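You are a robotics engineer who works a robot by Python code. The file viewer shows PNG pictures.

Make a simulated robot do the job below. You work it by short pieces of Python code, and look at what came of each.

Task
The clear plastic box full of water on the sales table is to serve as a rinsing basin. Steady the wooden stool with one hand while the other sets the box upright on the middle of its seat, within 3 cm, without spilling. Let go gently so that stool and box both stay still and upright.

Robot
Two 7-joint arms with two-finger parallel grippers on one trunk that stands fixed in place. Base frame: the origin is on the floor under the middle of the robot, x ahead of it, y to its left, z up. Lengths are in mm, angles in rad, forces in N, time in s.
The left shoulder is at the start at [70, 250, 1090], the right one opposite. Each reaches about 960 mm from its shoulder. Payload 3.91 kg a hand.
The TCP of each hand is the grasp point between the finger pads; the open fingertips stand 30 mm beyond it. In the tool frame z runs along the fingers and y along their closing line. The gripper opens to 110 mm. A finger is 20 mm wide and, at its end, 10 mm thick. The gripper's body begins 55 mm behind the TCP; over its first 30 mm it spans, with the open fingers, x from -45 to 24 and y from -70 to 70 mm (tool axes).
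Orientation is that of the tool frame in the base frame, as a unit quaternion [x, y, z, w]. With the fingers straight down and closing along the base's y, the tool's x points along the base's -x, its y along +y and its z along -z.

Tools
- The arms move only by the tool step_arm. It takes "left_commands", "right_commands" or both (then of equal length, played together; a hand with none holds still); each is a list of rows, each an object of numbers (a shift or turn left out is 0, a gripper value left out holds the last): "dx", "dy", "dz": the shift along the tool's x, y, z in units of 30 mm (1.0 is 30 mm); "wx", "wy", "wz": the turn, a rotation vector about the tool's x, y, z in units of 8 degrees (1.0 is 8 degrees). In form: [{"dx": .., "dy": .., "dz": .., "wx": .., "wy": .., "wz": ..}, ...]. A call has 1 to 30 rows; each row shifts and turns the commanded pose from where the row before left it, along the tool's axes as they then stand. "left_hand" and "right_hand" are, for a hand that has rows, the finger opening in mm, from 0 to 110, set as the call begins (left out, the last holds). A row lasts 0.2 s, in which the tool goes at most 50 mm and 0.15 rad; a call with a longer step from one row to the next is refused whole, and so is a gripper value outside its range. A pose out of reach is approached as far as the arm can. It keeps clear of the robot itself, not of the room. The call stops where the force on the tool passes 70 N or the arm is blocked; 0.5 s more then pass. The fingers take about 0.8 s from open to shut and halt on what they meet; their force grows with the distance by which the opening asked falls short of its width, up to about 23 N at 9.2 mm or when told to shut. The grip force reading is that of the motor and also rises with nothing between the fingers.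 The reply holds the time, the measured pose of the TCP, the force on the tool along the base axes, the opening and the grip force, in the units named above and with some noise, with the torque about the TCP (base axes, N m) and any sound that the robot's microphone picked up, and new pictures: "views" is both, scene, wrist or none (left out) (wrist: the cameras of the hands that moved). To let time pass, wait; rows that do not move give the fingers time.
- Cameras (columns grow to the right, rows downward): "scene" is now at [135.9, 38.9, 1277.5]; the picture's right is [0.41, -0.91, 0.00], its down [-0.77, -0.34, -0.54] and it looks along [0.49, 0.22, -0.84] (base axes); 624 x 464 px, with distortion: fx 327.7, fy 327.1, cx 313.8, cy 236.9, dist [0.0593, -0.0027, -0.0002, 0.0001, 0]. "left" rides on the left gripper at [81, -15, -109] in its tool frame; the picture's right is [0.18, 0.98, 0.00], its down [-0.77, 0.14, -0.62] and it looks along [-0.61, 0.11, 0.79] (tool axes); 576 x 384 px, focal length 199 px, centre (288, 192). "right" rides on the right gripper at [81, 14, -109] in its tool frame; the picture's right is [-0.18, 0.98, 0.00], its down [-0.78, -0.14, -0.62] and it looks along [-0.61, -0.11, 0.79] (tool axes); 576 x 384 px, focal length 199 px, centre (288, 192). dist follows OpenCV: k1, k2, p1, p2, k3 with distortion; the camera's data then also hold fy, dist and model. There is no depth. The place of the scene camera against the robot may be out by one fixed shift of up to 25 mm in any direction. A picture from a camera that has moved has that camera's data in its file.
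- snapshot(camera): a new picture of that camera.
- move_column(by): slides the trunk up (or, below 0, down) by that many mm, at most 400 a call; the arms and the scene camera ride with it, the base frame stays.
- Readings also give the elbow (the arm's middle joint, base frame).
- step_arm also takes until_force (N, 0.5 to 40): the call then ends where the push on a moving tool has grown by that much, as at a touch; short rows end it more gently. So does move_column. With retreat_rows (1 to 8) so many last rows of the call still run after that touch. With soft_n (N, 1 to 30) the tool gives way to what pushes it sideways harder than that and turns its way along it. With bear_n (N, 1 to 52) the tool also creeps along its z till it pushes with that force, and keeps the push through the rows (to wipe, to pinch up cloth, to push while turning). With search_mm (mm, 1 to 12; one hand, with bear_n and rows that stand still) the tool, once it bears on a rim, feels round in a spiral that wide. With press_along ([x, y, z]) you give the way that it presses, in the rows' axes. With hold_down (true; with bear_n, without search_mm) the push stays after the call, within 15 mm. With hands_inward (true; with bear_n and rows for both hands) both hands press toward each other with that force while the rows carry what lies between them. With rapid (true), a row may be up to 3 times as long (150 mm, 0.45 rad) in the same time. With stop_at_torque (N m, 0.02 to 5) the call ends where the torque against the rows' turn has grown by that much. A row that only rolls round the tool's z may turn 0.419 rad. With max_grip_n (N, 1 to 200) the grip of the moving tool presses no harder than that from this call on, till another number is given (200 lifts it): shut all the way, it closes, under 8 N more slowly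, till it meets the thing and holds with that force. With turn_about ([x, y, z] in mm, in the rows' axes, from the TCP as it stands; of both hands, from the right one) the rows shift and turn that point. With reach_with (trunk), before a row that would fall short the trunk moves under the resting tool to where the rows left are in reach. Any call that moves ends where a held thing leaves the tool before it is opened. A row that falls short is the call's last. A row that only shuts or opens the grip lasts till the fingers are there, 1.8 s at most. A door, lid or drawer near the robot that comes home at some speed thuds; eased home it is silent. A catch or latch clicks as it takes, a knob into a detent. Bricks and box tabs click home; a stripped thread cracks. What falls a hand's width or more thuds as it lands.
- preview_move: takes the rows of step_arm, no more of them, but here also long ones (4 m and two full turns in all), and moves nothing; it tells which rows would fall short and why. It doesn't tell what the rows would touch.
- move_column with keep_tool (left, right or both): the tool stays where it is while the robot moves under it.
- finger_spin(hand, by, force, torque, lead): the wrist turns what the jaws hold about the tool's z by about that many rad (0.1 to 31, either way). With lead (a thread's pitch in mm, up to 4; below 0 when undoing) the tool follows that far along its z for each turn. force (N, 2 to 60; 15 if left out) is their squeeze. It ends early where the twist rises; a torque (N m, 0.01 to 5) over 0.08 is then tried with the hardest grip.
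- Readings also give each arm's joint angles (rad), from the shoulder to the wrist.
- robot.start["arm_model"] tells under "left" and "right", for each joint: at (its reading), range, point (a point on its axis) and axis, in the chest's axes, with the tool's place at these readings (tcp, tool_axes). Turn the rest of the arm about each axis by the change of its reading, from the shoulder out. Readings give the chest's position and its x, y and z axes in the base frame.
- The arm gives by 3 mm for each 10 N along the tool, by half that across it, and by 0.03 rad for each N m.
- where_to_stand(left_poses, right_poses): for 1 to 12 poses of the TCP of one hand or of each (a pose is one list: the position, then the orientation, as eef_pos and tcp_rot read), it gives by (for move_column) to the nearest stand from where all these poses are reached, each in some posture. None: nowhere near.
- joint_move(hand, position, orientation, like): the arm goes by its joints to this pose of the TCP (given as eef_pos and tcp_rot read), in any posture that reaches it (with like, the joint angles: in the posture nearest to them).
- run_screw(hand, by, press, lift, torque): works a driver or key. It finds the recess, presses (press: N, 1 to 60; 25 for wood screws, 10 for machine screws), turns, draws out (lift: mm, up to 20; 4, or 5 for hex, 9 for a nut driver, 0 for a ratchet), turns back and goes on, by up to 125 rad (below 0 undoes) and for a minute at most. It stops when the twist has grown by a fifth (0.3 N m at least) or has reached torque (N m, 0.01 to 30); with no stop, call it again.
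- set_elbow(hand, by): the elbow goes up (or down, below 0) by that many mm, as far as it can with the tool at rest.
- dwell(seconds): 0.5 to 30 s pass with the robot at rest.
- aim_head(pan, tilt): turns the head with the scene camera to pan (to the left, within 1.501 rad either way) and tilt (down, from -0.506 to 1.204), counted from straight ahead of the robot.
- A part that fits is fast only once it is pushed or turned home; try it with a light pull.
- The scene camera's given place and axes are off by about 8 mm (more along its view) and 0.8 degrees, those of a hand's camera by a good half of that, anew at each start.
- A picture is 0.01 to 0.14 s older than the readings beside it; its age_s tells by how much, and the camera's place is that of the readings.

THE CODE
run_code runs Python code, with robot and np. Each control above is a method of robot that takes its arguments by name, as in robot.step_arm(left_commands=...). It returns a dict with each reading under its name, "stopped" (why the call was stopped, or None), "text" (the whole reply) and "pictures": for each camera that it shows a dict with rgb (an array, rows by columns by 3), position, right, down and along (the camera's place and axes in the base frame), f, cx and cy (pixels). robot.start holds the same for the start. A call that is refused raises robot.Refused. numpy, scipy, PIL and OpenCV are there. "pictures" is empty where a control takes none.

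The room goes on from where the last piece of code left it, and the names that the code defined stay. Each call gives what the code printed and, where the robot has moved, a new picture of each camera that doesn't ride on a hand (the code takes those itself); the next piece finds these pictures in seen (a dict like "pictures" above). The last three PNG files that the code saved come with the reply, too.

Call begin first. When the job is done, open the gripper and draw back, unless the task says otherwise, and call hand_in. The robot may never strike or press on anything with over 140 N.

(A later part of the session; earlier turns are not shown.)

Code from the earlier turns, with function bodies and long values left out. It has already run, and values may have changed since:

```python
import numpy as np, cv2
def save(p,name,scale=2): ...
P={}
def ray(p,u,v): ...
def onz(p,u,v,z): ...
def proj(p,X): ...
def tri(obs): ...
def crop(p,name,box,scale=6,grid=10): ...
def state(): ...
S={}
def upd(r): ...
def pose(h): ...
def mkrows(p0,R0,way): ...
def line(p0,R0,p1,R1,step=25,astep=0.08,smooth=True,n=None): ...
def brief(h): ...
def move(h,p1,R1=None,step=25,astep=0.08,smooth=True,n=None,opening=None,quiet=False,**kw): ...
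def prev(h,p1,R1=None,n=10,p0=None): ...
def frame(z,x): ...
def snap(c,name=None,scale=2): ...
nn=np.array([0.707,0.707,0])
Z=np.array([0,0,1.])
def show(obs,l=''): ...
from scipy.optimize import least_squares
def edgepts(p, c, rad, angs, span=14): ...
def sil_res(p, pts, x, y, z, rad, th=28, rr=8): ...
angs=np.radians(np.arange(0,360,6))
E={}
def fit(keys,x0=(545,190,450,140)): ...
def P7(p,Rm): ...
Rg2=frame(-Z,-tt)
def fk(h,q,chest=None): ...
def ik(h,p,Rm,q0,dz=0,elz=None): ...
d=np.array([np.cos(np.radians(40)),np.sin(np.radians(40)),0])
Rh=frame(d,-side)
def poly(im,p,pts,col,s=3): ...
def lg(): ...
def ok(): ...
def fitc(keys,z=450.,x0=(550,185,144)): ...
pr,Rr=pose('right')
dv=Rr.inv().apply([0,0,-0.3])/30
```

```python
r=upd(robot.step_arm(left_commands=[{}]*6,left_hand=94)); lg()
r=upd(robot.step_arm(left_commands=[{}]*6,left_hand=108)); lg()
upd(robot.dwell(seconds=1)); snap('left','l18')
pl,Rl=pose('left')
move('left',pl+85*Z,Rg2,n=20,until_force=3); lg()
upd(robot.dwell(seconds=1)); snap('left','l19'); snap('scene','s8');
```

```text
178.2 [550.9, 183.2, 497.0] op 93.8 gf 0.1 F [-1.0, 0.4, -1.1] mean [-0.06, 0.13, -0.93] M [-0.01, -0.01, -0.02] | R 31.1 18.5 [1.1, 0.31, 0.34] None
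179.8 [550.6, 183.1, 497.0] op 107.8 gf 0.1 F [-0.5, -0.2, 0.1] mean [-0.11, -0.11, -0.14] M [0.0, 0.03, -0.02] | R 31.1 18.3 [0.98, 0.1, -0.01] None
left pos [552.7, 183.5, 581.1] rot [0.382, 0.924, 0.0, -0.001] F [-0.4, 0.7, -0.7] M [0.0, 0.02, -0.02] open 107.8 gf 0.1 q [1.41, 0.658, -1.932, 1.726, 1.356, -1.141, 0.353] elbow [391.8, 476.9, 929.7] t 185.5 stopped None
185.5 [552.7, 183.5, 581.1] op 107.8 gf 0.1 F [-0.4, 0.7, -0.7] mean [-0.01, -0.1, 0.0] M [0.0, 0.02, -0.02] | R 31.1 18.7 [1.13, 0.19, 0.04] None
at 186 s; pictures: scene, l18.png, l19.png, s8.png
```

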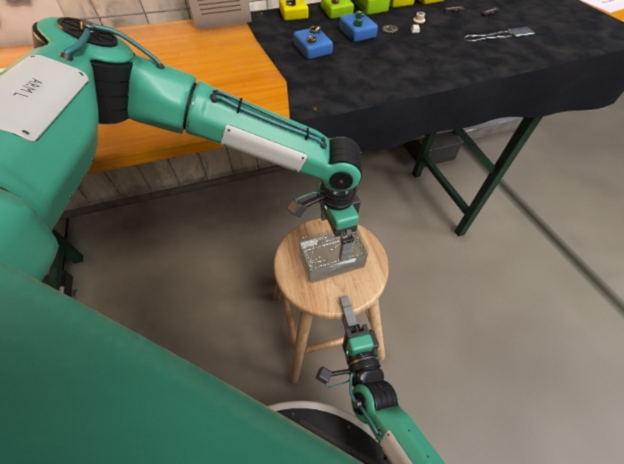

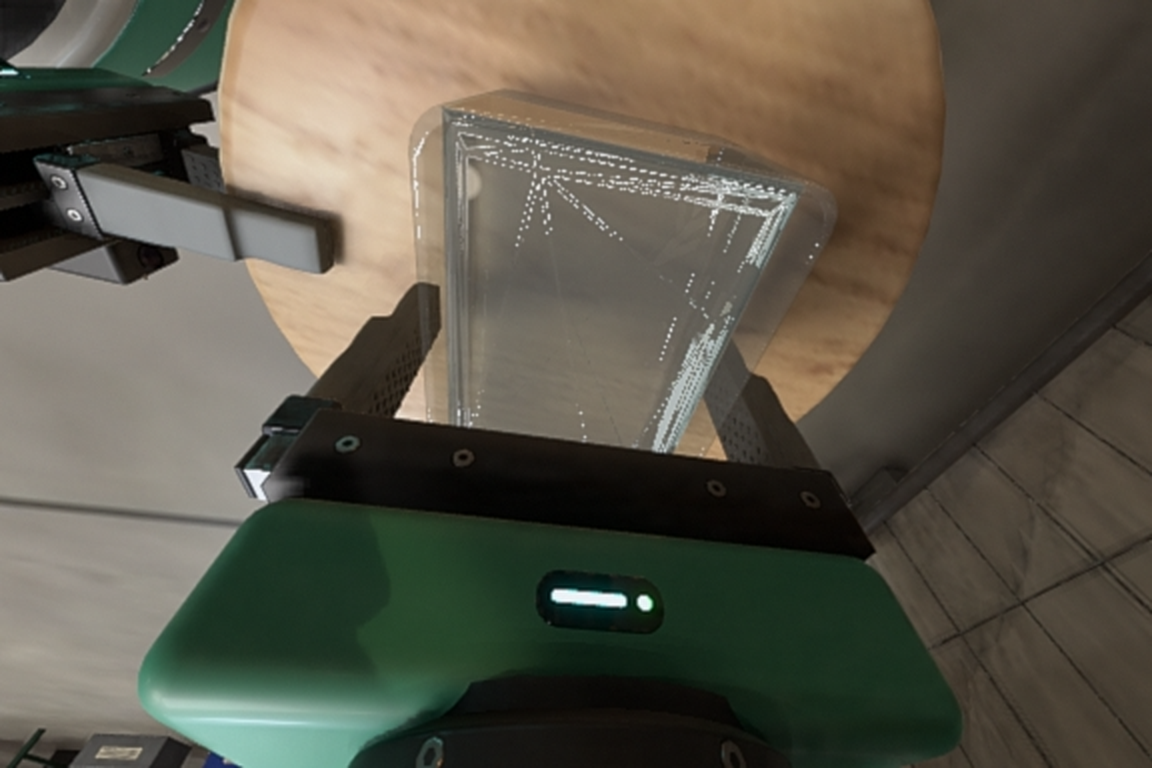

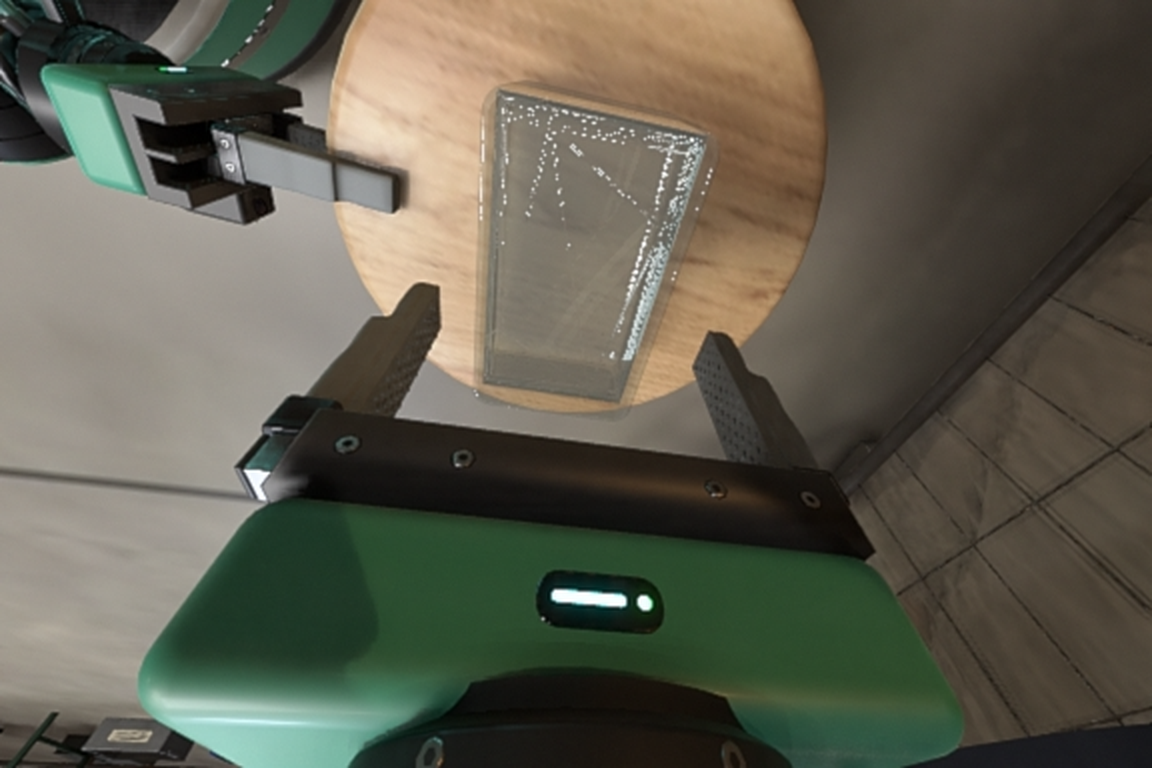

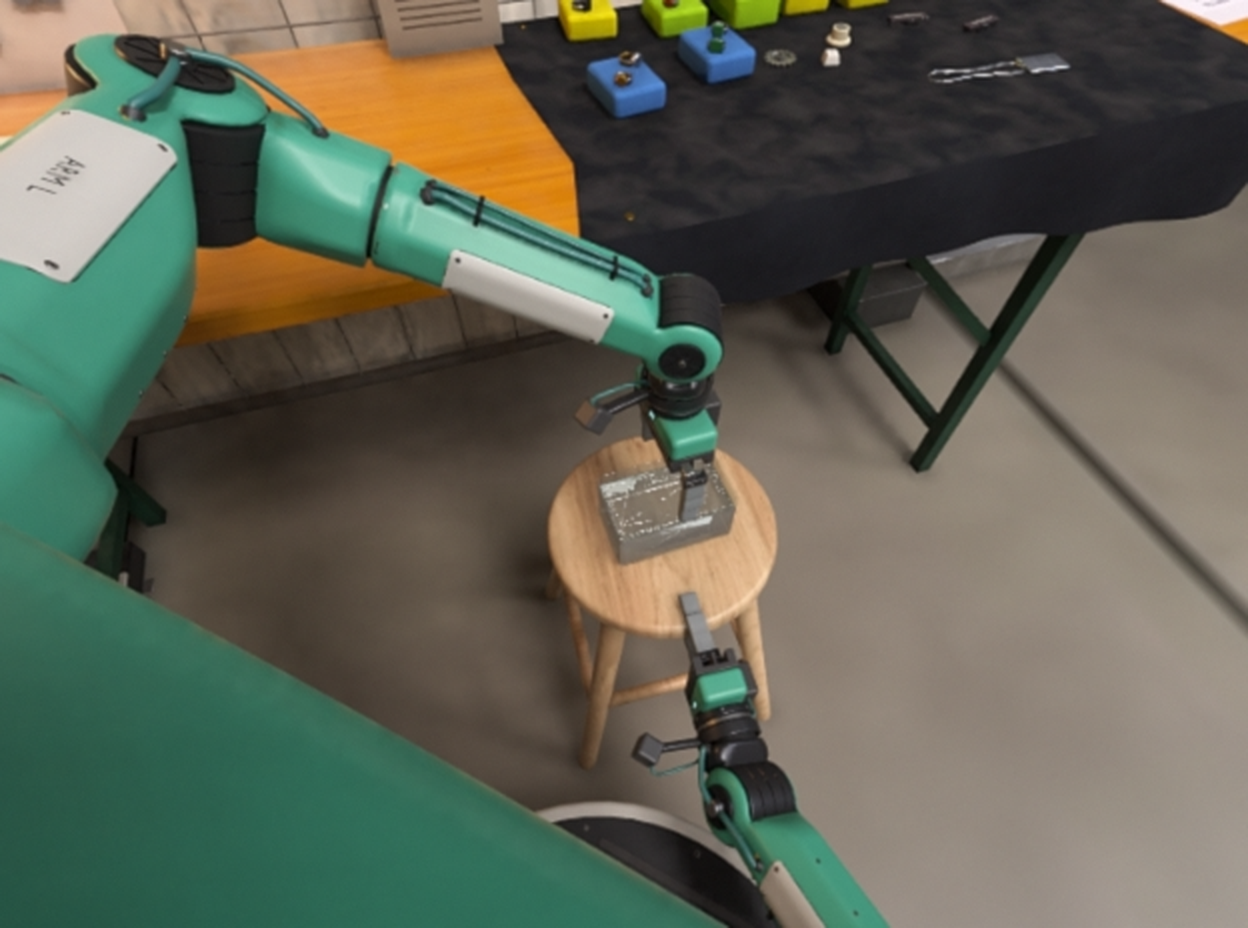

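```python
p=P['l19']; E['l19']=edgepts(p,[550,185,443],144,angs,span=10); c=fitc(['l19'])
W=np.array([onz(p,u,v,450+(827-770)) for u,v in [(249,45),(353,67.5),(241,191),(309.5,201)]]); print(W.round(1),W.mean(0),'offset',np.linalg.norm(W.mean(0)[:2]-c[:2]))
move('left',[550,200,760],Rg2,step=20)
r=upd(robot.step_arm(right_commands=[{}]*6,right_hand=36)); brief('right')
r=upd(robot.step_arm(right_commands=[{}]*6,right_hand=80)); brief('right')
pr,Rr=pose('right')
move('right',pr-95*d,Rr,n=16,until_force=4)
upd(robot.dwell(seconds=2)); snap('left','l20'); snap('right','r8'); snap('scene','s9');
```

```text
['l19'] [547.7 185.5 141.9] med 0.33
[[471.5 203.8 507. ]
 [528.6 261.2 507. ]
 [569.  104.8 507. ]
 [627.3 162.4 507. ]] [549.1132574  183.06437802 507.        ] offset 2.772915711359213
left pos [548.6, 200.3, 759.3] rot [0.383, 0.924, -0.001, 0.0] F [-0.7, -0.6, 0.3] M [0.0, -0.03, -0.02] open 107.8 gf 0.0 q [1.689, 0.78, -1.81, 1.902, 1.6, -1.395, 0.323] elbow [367.6, 517.8, 1015.4] t 190.1 stopped None
right pos [447.8, 99.6, 433.2] rot [0.3, 0.641, 0.64, 0.3] F [-0.3, -0.1, -0.2] M [0.01, 0.01, -0.02] open 36.0 gf 0.0 q [0.051, 0.154, -0.99, 1.299, -2.403, -0.443, -2.128] elbow [101.7, -293.1, 588.9] t 191.7 stopped None
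right pos [448.0, 100.0, 433.4] rot [0.3, 0.641, 0.64, 0.299] F [0.3, 0.8, 0.3] M [0.0, 0.0, -0.02] open 79.7 gf 0.1 q [0.049, 0.154, -0.988, 1.299, -2.403, -0.44, -2.131] elbow [102.5, -293.1, 588.1] t 193.5 stopped None
right pos [375.8, 37.9, 433.4] rot [0.3, 0.641, 0.64, 0.299] F [-0.2, 0.2, 0.4] M [0.01, -0.01, -0.02] open 79.7 gf 0.0 q [-0.098, 0.318, -0.991, 1.482, -2.407, -0.492, -2.15] elbow [42.8, -357.6, 601.1] t 198.2 stopped None
at 200 s; pictures: scene, l20.png, r8.png, s9.png
```

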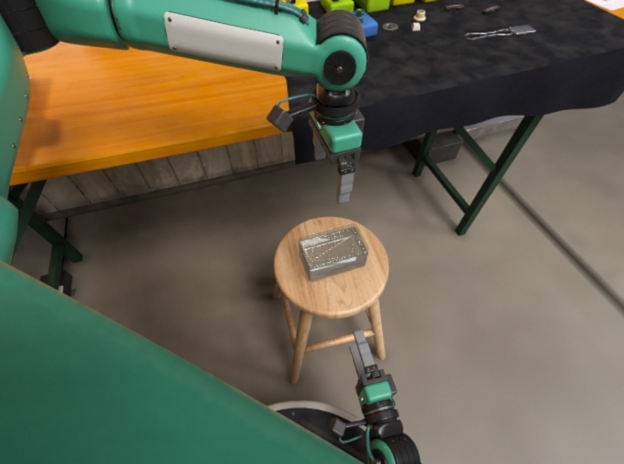

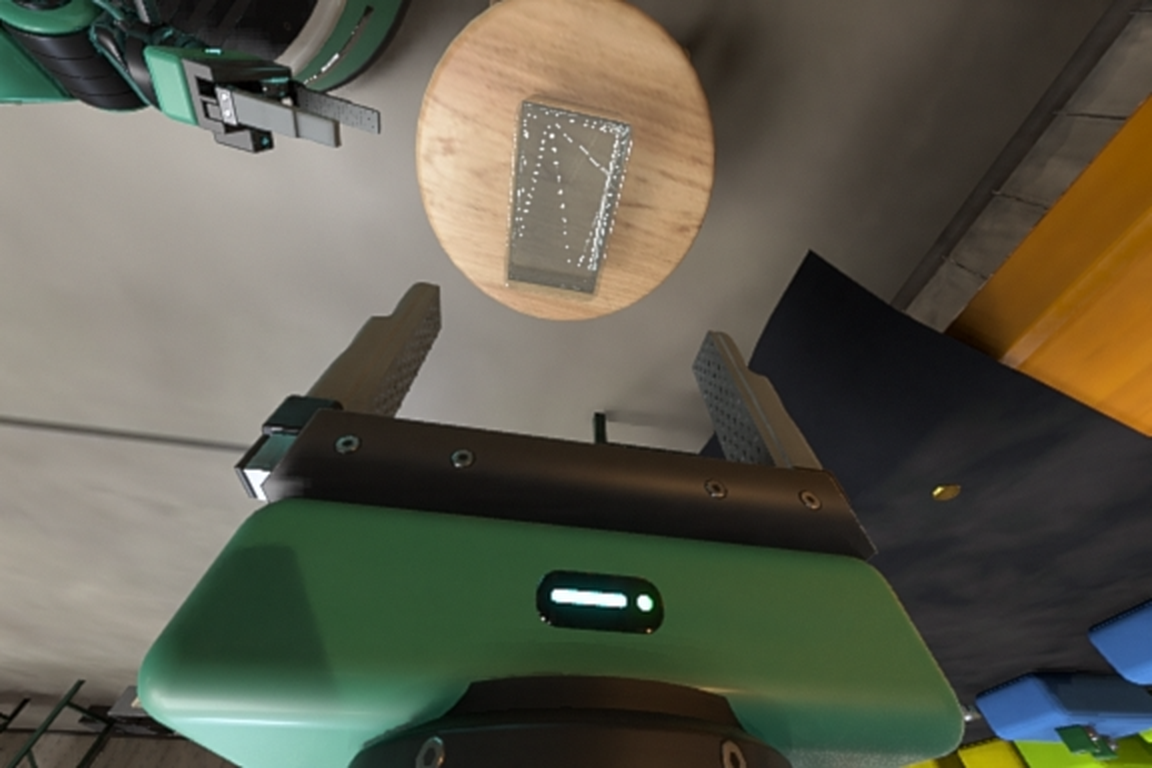

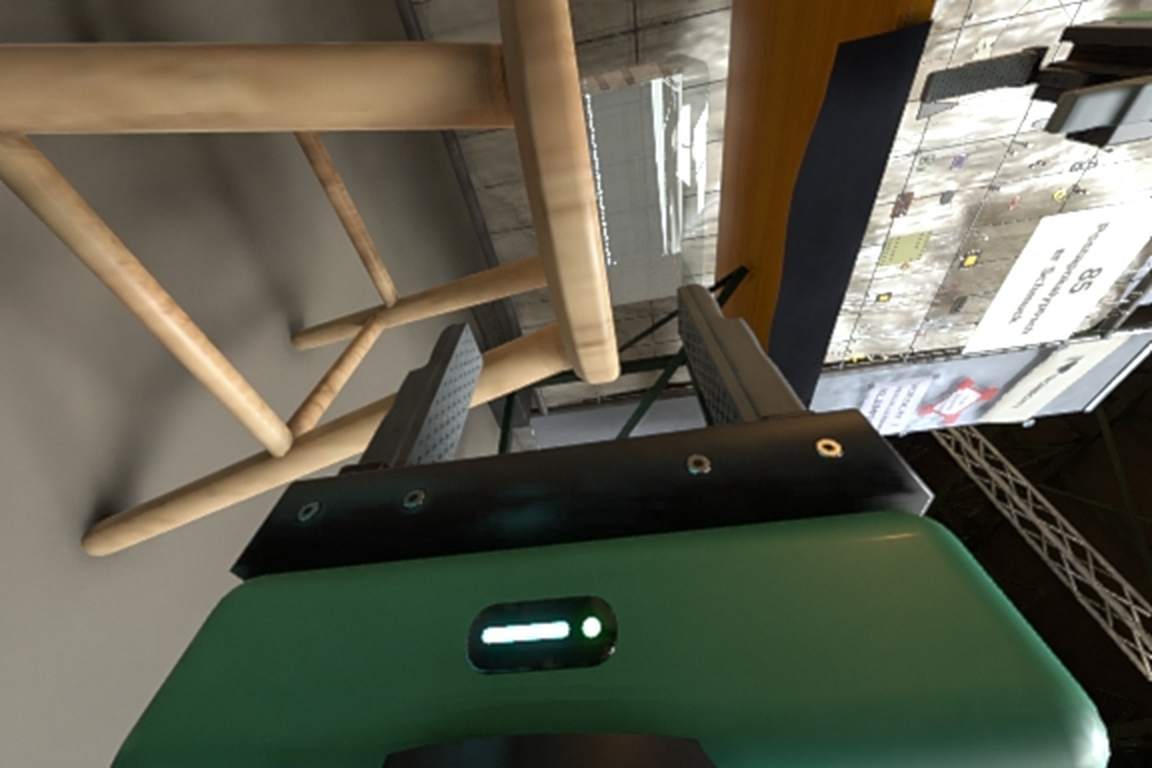

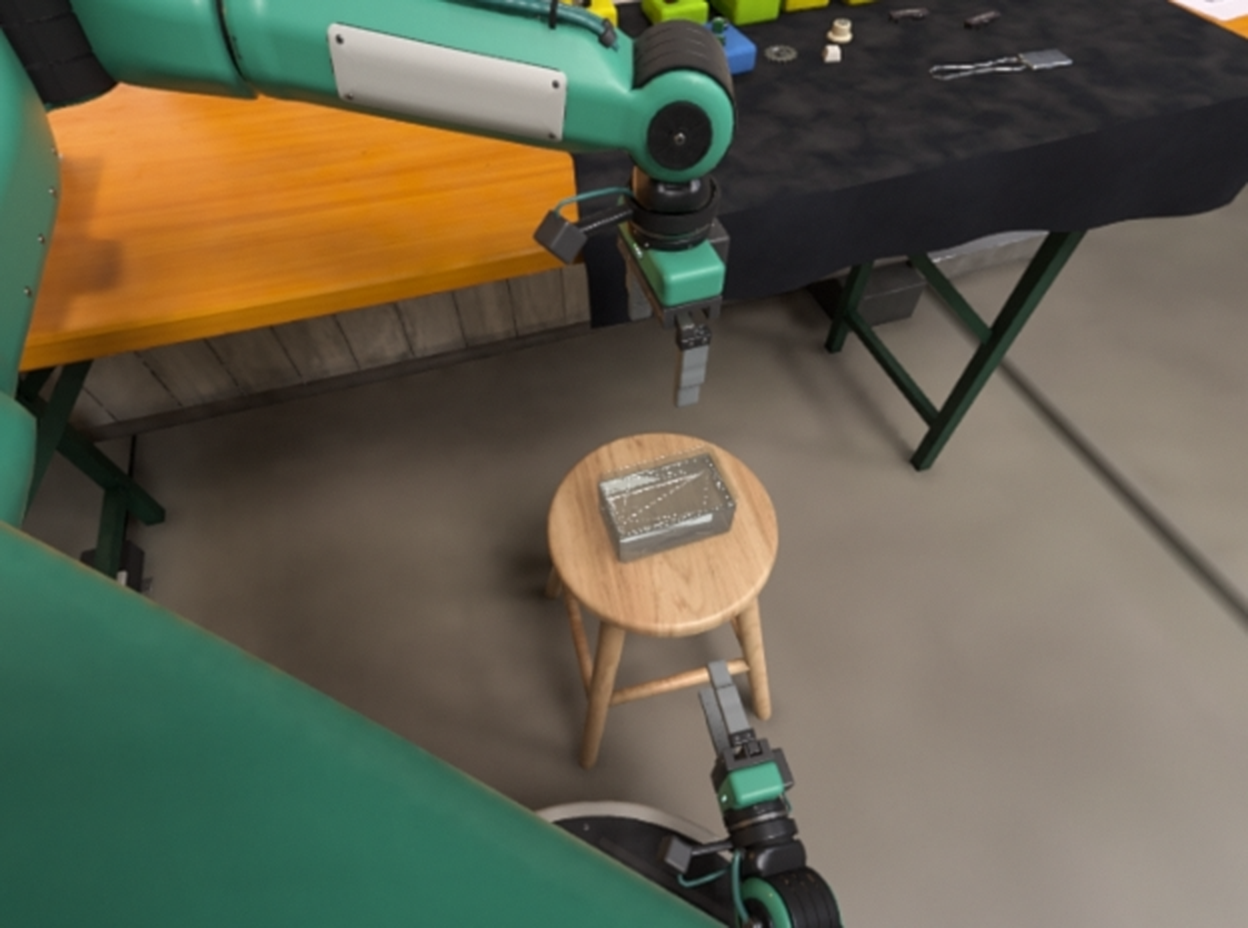

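```python
prev('right',[370,-70,600],Rh)
move('right',[370,-70,600],Rh,step=20,opening=110,until_force=8)
upd(robot.dwell(seconds=1)); a=snap('left'); upd(robot.dwell(seconds=4)); b=snap('left','l21')
ga,gb=[cv2.cvtColor(x['rgb'],cv2.COLOR_RGB2GRAY)[5:165,205:362].astype(np.float32) for x in(a,b)]
print('shift px',cv2.phaseCorrelate(ga,gb))
E['l21']=edgepts(b,[550,185,443],144,angs,span=10); c=fitc(['l21'])
W=np.array([onz(b,u,v,507) for u,v in [(261.5,50.5),(315,62),(254,140),(296.5,146)]]); print(W.mean(0),'offset',np.linalg.norm(W.mean(0)[:2]-c[:2]))
r=upd(robot.aim_head(pan=0.75,tilt=0.75)); save(r['pictures']['scene'],'fin.png')
```

```text
every row is in reach
right pos [368.0, -70.1, 599.1] rot [0.299, 0.641, 0.641, 0.299] F [-0.1, -0.3, -0.1] M [0.03, 0.02, -0.03] open 109.6 gf 0.0 q [-0.372, 0.546, -0.634, 2.105, -2.251, -0.127, -2.283] elbow [-40.6, -447.6, 655.5] t 208.8 stopped None
shift px ((-0.0023739185232187765, -0.001991453682677502), 1.0000151570141316)
['l21'] [547.8 186.6 143.2] med 0.34
[549.84816275 184.13003585 507.        ] offset 3.2585893665739034
at 215 s; pictures: scene, l21.png, fin.png
```

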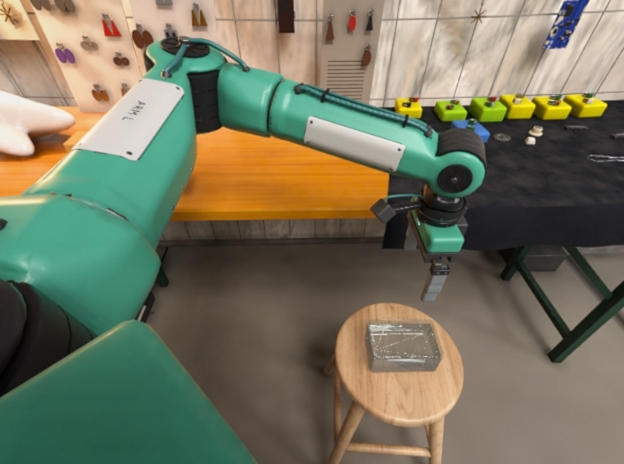

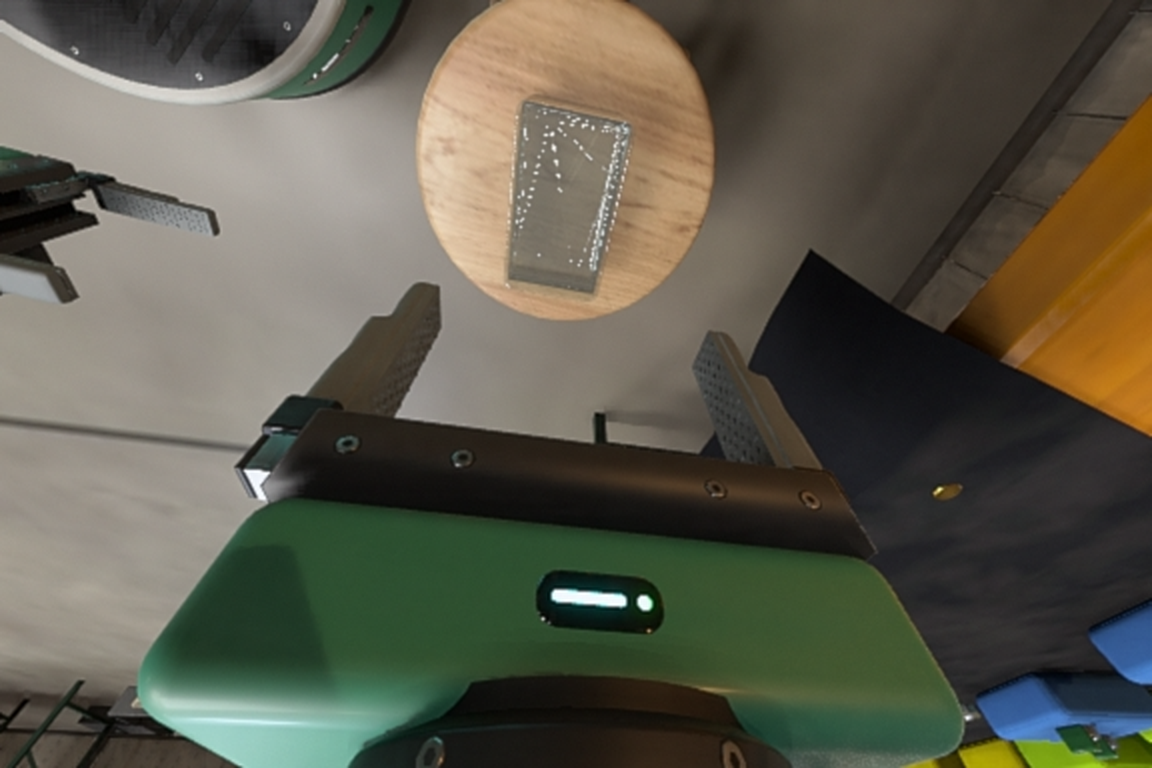

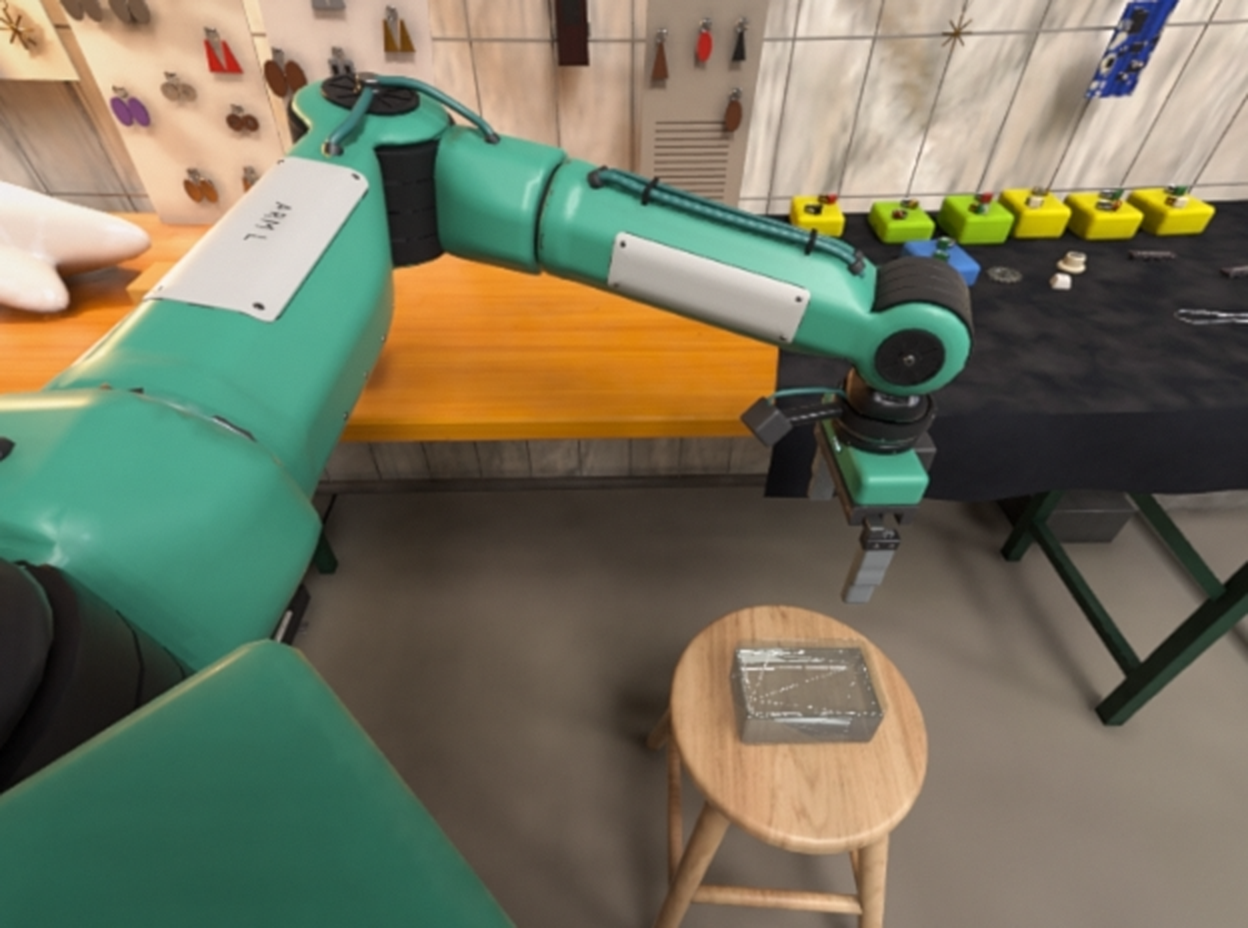

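Request:
hand_in()

```text
Handed in.
```

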